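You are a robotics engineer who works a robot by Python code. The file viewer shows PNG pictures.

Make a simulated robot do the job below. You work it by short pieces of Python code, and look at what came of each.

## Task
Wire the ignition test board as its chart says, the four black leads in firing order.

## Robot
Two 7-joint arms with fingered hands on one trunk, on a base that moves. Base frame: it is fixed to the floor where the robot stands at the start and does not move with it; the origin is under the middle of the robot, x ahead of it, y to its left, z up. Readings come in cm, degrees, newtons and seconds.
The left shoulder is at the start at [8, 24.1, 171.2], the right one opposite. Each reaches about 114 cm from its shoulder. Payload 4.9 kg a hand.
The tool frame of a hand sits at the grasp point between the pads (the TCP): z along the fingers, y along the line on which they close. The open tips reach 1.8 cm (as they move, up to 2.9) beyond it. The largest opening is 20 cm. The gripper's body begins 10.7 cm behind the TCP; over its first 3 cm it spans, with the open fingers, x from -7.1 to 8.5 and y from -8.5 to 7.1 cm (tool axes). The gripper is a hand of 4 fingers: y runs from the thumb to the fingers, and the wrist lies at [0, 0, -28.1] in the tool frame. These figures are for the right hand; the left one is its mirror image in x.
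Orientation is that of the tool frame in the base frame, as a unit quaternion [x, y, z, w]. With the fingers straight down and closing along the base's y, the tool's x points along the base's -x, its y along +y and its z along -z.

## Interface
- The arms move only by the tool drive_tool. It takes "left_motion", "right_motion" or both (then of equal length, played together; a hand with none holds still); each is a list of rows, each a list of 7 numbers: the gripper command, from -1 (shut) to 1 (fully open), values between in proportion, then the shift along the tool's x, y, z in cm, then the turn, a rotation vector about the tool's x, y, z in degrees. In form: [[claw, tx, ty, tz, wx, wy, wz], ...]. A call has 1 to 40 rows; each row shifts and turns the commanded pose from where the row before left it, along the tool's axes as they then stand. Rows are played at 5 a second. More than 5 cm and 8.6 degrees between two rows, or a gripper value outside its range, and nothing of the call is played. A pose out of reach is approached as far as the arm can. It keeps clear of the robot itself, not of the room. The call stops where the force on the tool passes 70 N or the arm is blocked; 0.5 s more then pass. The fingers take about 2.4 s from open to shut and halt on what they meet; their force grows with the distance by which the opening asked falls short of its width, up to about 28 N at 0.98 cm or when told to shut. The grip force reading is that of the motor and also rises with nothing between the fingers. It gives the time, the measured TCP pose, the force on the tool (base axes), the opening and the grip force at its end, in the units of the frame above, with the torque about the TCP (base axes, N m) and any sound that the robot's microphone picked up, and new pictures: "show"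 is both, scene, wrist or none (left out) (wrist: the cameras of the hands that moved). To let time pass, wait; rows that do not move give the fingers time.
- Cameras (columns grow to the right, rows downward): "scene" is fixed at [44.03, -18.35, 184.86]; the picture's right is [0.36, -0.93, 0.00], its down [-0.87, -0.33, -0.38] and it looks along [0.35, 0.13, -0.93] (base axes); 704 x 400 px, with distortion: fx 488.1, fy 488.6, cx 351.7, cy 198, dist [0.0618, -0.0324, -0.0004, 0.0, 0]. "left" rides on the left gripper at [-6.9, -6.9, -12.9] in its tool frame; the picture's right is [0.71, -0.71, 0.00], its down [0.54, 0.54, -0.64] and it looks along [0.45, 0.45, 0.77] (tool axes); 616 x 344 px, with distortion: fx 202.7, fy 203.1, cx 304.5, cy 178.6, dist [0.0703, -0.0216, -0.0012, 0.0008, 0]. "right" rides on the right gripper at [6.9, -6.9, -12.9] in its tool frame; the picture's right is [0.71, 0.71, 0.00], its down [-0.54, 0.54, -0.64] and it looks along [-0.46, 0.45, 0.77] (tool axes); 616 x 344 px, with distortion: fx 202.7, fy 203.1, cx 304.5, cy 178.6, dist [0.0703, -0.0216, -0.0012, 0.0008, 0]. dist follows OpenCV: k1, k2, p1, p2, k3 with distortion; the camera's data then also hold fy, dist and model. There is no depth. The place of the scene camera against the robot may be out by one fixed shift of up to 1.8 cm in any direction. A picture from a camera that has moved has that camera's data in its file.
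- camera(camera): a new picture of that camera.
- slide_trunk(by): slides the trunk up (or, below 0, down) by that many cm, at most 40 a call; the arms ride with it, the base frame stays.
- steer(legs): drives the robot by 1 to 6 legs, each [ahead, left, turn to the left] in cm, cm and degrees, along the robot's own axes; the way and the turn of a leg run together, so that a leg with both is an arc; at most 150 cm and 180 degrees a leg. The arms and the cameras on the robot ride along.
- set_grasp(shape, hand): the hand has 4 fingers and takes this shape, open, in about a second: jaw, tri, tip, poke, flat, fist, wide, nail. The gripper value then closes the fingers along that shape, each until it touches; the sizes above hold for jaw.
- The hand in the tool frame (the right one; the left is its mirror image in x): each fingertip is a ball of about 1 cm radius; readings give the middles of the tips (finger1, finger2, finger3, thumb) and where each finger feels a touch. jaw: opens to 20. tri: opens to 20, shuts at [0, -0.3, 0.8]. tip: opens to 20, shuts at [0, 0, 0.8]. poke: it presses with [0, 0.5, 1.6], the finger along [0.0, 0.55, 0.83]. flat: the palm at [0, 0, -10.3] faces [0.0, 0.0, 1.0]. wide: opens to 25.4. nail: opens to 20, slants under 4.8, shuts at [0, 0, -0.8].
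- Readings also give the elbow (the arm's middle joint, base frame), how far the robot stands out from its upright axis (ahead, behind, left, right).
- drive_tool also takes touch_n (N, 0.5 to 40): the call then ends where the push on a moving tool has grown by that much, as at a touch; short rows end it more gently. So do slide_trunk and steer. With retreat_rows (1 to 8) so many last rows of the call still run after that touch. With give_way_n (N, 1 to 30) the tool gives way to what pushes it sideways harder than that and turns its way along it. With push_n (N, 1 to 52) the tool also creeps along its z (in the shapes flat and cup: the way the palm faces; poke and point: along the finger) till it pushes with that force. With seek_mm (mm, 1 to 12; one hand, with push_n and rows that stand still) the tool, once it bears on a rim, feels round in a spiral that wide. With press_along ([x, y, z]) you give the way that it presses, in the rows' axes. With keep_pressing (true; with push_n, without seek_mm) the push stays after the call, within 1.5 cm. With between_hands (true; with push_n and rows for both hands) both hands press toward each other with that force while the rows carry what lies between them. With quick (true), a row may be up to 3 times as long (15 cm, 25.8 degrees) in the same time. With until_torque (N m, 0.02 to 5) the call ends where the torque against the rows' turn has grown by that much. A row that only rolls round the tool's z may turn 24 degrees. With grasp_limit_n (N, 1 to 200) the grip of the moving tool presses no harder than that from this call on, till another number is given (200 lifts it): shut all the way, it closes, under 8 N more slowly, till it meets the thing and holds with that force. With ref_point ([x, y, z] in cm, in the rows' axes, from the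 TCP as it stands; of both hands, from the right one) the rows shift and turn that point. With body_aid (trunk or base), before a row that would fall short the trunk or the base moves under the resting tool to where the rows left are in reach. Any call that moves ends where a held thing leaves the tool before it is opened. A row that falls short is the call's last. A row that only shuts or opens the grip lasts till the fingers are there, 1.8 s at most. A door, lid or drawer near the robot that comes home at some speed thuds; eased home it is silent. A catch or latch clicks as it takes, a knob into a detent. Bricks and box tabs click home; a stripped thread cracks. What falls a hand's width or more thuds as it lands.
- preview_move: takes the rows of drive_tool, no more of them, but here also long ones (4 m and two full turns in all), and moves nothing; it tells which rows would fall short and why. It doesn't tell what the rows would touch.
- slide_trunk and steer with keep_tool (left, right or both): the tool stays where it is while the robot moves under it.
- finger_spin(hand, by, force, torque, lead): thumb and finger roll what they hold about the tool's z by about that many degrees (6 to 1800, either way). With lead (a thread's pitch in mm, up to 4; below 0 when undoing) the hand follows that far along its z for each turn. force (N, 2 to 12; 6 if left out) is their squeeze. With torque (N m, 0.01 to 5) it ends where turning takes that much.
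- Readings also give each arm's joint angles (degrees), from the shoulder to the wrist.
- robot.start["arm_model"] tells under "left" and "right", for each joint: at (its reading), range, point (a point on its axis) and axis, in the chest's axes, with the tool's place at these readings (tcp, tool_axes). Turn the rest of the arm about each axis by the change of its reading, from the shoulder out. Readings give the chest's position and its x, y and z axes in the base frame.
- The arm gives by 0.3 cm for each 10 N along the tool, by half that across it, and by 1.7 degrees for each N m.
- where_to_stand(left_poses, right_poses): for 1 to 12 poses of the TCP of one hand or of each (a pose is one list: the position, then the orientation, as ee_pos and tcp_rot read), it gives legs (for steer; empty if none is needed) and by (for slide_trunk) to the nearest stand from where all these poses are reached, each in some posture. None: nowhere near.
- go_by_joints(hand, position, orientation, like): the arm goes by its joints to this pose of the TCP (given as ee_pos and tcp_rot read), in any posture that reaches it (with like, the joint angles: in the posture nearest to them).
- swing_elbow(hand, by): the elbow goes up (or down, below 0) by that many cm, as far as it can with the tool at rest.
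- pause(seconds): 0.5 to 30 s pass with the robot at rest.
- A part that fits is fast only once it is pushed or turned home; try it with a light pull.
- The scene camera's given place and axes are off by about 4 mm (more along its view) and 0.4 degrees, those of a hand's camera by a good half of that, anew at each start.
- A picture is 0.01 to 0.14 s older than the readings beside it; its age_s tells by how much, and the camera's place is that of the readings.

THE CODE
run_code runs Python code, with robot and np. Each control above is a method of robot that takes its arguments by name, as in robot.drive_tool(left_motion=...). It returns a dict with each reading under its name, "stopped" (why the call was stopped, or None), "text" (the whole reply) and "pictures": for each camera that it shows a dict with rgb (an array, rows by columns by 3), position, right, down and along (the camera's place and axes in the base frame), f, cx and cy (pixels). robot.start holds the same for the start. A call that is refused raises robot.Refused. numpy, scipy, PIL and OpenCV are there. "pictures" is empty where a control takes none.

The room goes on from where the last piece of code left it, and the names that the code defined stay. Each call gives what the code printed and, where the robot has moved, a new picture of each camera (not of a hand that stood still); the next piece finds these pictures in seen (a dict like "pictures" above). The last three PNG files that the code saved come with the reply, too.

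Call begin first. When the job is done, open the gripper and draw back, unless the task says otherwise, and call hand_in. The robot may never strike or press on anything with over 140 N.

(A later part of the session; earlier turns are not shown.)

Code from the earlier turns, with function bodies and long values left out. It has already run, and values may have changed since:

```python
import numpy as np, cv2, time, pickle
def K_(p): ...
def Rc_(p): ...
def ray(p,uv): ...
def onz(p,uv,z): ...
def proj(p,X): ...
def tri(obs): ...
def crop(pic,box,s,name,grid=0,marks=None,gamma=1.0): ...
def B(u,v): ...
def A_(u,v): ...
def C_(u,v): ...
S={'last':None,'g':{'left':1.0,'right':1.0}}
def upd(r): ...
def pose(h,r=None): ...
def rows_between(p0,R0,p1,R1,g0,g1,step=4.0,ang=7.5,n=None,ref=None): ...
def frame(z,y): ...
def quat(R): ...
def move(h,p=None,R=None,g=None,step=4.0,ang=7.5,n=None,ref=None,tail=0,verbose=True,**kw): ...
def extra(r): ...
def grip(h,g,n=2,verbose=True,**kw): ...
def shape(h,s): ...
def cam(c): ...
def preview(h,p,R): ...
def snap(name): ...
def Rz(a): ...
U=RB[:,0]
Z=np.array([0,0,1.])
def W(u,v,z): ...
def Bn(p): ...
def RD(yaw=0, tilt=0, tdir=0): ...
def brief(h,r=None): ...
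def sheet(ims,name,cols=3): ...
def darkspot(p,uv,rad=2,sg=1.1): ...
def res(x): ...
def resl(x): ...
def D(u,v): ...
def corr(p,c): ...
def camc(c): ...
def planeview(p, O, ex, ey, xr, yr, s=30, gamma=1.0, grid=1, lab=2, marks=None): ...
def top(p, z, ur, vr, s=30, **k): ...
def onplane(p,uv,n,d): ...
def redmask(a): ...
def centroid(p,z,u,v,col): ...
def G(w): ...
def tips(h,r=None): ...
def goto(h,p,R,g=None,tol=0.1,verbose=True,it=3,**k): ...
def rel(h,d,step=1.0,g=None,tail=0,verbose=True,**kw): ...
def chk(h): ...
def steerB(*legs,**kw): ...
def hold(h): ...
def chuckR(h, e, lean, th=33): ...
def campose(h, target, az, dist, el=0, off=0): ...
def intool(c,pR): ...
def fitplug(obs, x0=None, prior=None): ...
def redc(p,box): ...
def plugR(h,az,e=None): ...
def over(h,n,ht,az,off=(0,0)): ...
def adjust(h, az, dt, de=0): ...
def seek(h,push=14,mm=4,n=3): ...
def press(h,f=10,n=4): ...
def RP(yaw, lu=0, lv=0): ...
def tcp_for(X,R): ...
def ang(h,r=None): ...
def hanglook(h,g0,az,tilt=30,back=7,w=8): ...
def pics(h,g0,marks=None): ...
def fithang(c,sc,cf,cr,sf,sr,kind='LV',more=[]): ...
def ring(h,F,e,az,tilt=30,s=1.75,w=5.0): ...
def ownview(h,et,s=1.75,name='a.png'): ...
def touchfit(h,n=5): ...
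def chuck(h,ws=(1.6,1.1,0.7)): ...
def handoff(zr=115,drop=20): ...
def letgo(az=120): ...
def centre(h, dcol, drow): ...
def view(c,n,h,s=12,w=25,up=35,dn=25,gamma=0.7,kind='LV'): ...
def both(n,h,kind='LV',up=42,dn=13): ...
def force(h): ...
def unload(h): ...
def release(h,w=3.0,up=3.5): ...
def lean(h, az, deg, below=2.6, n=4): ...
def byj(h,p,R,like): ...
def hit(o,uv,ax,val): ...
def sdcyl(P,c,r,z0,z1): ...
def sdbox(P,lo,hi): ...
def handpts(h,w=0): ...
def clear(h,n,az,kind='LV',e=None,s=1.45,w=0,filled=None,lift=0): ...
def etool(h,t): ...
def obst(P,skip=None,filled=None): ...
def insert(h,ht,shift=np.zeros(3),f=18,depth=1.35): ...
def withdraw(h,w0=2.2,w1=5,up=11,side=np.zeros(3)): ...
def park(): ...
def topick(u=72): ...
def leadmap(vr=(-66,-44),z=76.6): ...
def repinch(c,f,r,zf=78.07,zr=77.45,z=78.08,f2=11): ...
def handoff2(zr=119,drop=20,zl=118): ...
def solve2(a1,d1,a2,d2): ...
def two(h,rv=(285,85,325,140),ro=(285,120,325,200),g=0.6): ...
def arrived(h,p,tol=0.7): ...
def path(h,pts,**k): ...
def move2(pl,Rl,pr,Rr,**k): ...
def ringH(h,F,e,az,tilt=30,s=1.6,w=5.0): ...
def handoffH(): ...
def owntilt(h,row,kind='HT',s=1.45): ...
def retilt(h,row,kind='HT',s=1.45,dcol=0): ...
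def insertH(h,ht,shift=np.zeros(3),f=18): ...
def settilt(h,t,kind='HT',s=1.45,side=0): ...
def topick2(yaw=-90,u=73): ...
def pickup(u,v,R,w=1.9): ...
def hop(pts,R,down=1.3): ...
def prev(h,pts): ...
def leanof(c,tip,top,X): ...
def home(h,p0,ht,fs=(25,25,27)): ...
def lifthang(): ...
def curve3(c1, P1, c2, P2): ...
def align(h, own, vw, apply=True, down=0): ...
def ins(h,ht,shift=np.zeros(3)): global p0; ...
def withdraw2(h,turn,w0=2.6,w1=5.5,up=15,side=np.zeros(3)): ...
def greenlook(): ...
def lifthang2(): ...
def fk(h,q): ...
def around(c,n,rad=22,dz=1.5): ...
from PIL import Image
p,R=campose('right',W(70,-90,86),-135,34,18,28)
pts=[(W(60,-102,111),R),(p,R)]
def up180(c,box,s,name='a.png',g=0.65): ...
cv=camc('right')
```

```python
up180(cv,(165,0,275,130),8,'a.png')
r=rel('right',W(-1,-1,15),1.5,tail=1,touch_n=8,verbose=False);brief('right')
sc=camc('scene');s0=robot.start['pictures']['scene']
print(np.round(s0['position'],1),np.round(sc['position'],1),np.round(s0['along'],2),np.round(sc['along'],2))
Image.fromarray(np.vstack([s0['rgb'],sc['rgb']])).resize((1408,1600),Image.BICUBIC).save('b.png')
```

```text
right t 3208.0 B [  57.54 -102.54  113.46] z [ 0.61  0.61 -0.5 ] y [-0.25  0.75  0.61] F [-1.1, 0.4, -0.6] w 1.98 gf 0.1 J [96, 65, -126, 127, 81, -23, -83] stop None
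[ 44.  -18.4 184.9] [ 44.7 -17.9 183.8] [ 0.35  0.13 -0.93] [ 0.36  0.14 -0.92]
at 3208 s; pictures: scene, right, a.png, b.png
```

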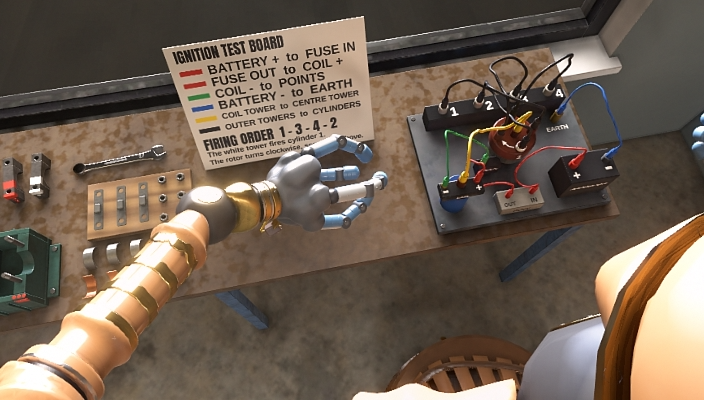

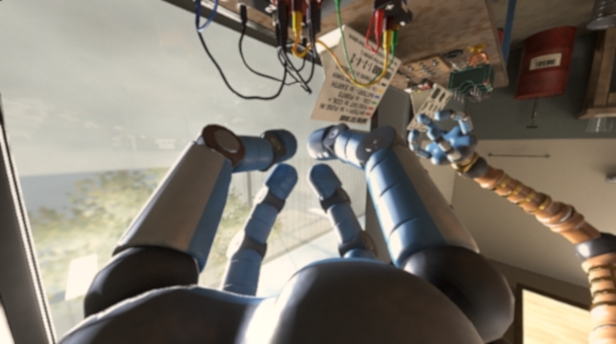

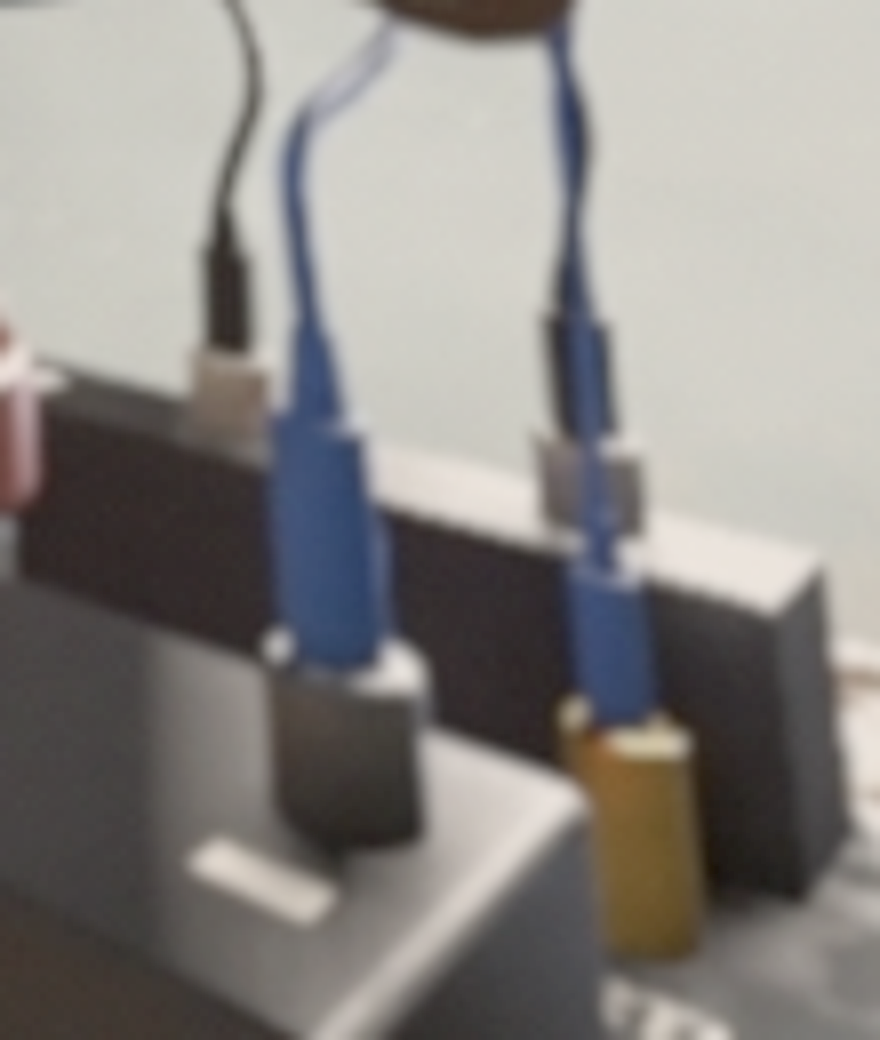

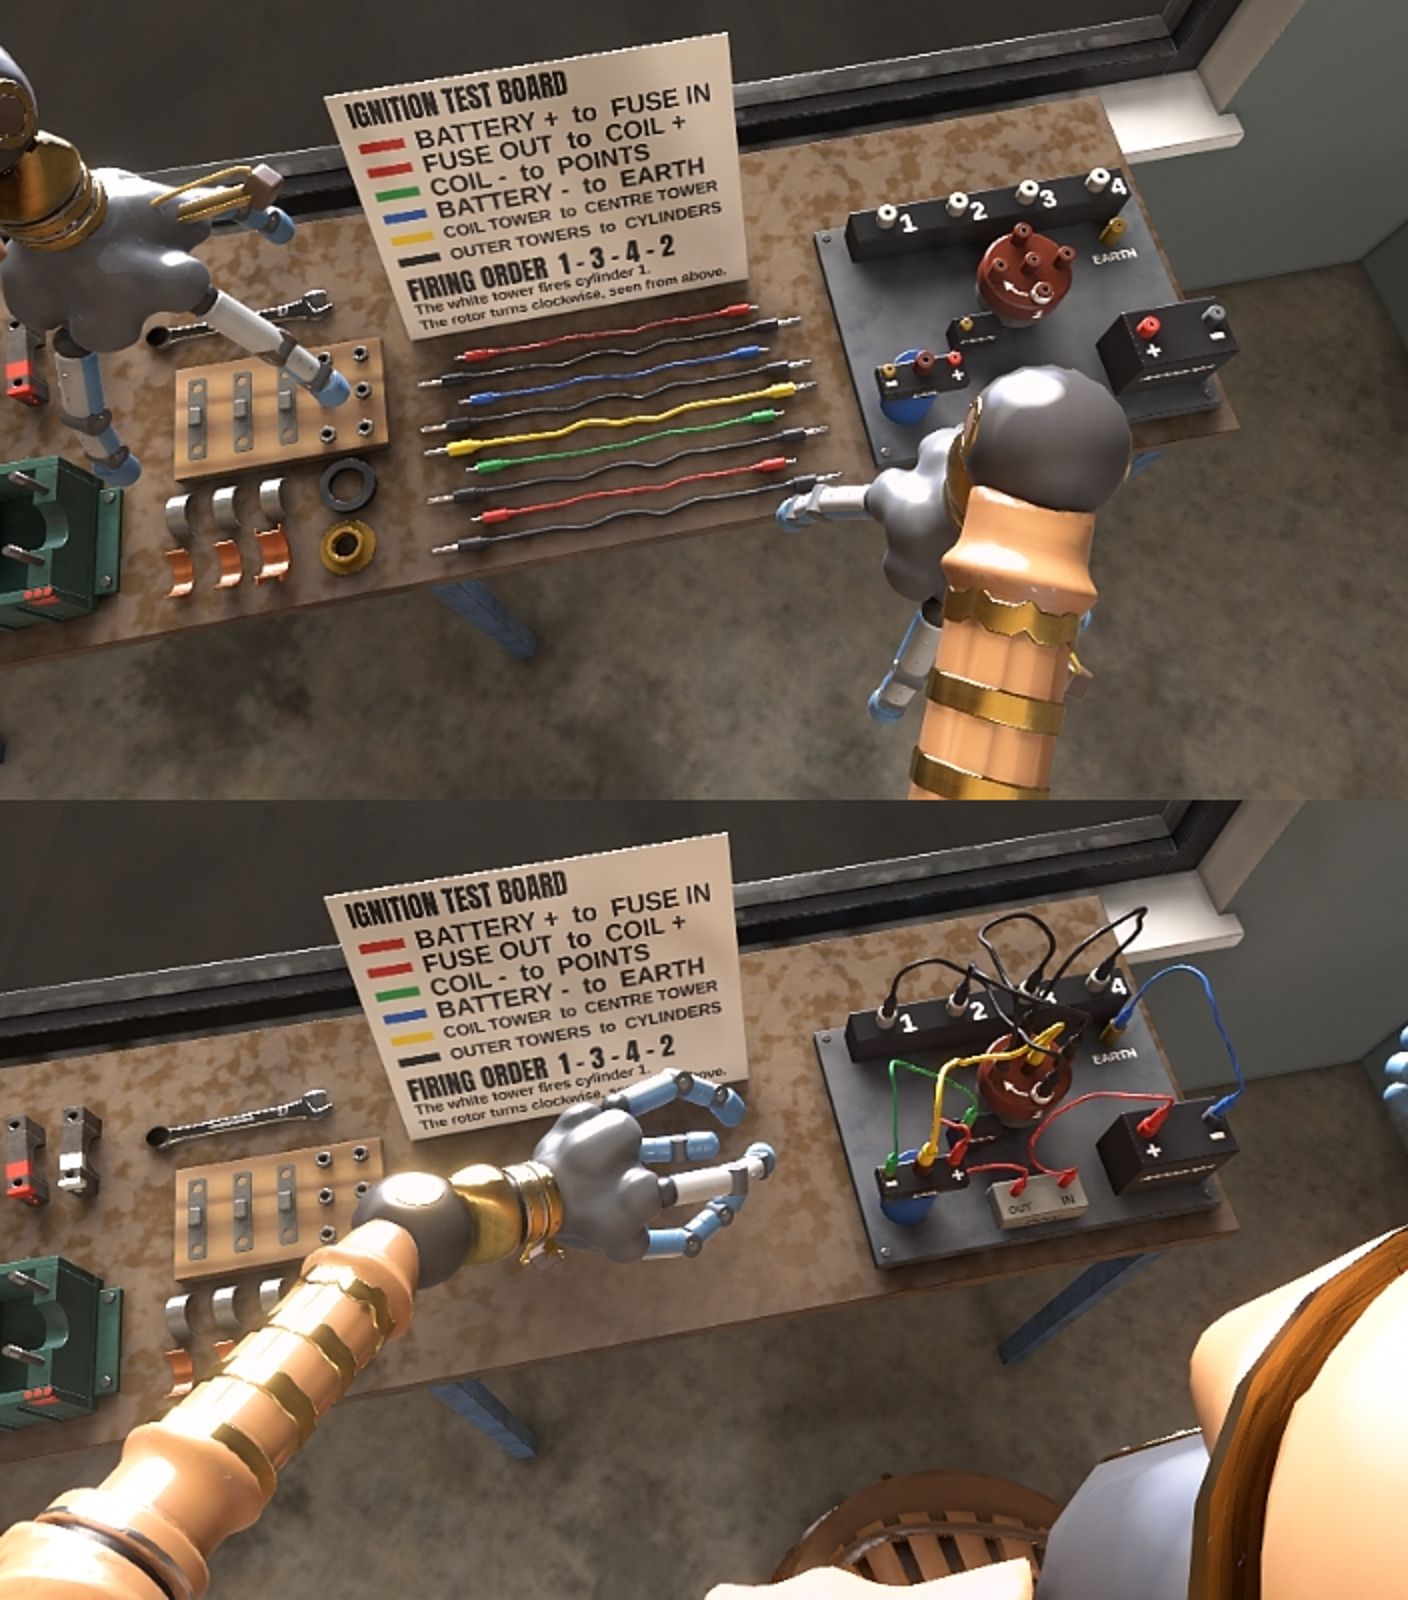

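```python
pl,Rl=pose('left');pr,Rr=pose('right')
prev('left',[(pl+W(-3,3,17),Rl)]);prev('right',[(pr+W(-3,0,11),Rr)]);
```

```text
left 3 left hand would fall short: row 3 (row 3: joint 1, 5 at its end (1 is at the shoulder); short by 4.0 cm and 0.0 degrees; another posture of the arm reaches the last pose; with body_aid the robot looks for a place from which the rows are in reach)
left fingertips at the last pose, as now bent (base frame): [[72.7, -6.8, 121.8], [74.2, -8.2, 125.9], [77.1, -4.8, 125.9], [75.6, -3.4, 121.8]]
right 2 every row is in reach
right fingertips at the last pose, as now bent (base frame): [[98.7, -58.4, 122.8], [99.1, -57.0, 125.3], [101.8, -57.7, 125.3], [101.5, -59.1, 122.9]]
at 3208 s; pictures: scene
```

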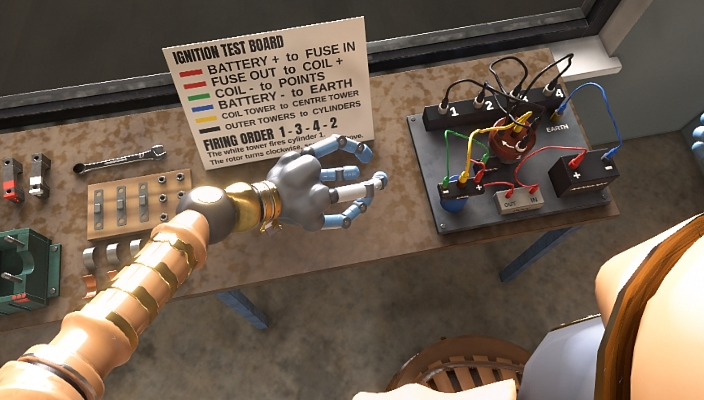

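```python
ptsL=[(W(64,-46,121),chuckR('left',Z,Rz(95)@U,30))]
rr=prev('left',ptsL)
if 'every row is in reach' in rr['text']:
    r=path('left',ptsL,step=2,ang_=5)
r=rel('right',W(-3,0,11),1.5,tail=1,touch_n=8,verbose=False);brief('right')
r=upd(robot.drive_tool(left_motion=[[1,0,0,0,0,0,0]]*4,right_motion=[[1,0,0,0,0,0,0]]*4));S['g']['left']=1;S['g']['right']=1
r=robot.pause(seconds=6);print(r['text'][:1500])
sc=camc('scene');crop(sc,(420,40,640,230),6,'a.png',gamma=0.7);
```

```text
left 3 every row is in reach
left fingertips at the last pose, as now bent (base frame): [[75.9, -5.6, 119.1], [78.2, -8.8, 121.4], [81.8, -6.1, 121.5], [79.5, -2.9, 119.2]]
left t 3210.2 B [ 64.06 -45.96 120.98] z [ 0.05 -0.5  -0.87] y [-0.65 -0.68  0.35] F [0.2, 0.3, 0.1] w 4.45 gf 0.1 J [85, 112, -128, 128, 124, -27, -112] stop None
right t 3215.2 B [  54.45 -102.47  124.5 ] z [ 0.61  0.61 -0.5 ] y [-0.25  0.75  0.61] F [-1.1, -0.7, -0.3] w 1.98 gf 0.1 J [99, 75, -119, 140, 79, -25, -70] stop None
time: 3224.2
left_ee_pos: [78.65, -5.54, 121.01]
left_tcp_rot: [0.964, -0.067, 0.17, 0.195]
left_wrist_force: [0.3, 1.1, 1.0]
left_mean force: [0.11, -0.05, 0.01]
left_moment: [0.0, 0.01, -0.02]
left_grip_width: 19.87
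left_grip_force: 0.0
left_shape: jaw
left_fingertips: [[-11.03, 0.01, 0.82], [-0.06, 10.95, 0.8], [10.96, -0.05, 0.85], [-0.03, -11.01, 0.84]]
left_joint angles: [86.0, 112.4, -127.5, 128.4, 125.2, -27.6, -113.0]
left_elbow: [39.83, 10.5, 173.85]
right_ee_pos: [100.07, -58.72, 124.49]
right_tcp_rot: [-0.236, 0.833, 0.437, 0.243]
right_wrist_force: [0.1, 0.2, -0.1]
right_mean force: [-0.05, 0.06, -0.05]
right_moment: [0.02, -0.03, 0.02]
right_grip_width: 19.93
right_grip_force: 0.0
right_shape: jaw
right_fingertips: [[10.84, 0.01, 0.73], [-0.02, 10.99, 0.82], [-10.95, 0.01, 0.89], [-0.01, -10.93, 0.86]]
right_joint angles: [99.4, 75.2, -119.9, 140.2, 79.8, -25.6, -70.8]
right_elbow: [74.32, -118.23, 145.45]
trunk travel left (down, up): [-60.7, 23.3]
robot x, y, heading: [48.19, -56.42, 19.2]
stands out: [59.0, 30.0, 74.9, 75.8]
chest position: [48.43, -56.55, 158.84]
chest axes: [[0.9449, 0.3274, -0.0021], [-0.3274, 0.9449, -0.0003], [0.0019, 0.001, 1.0]]
at 3224 s; pictures: scene, right, left, a.png
```

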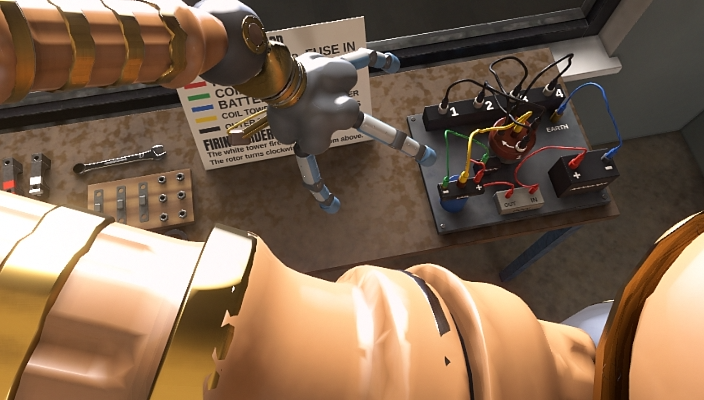

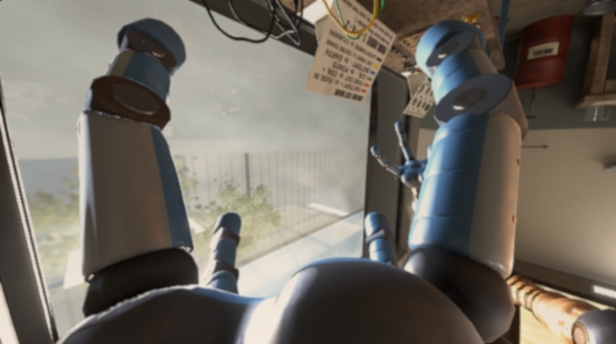

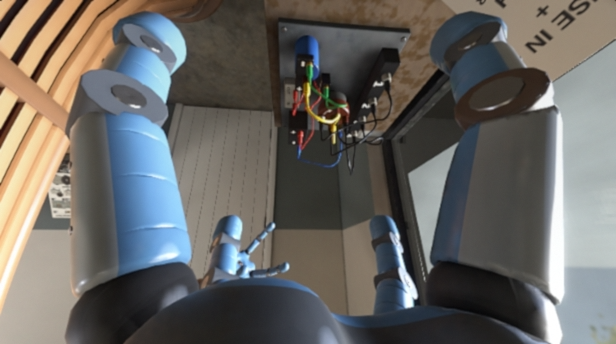

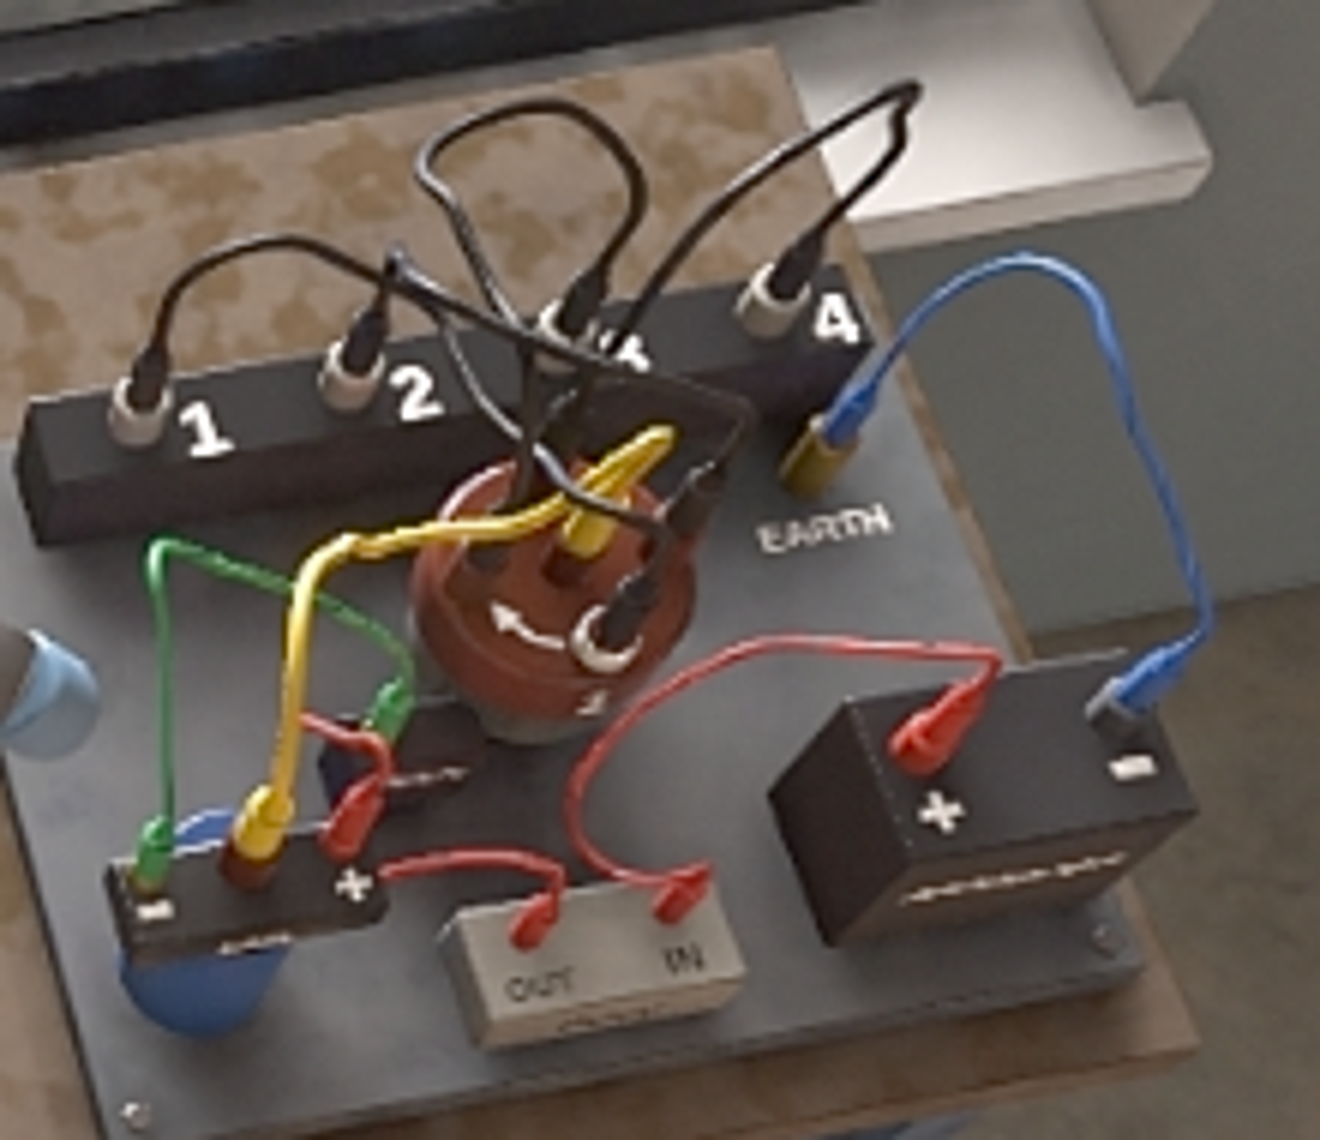

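Request:
hand_in()

```text
Handed in.
```

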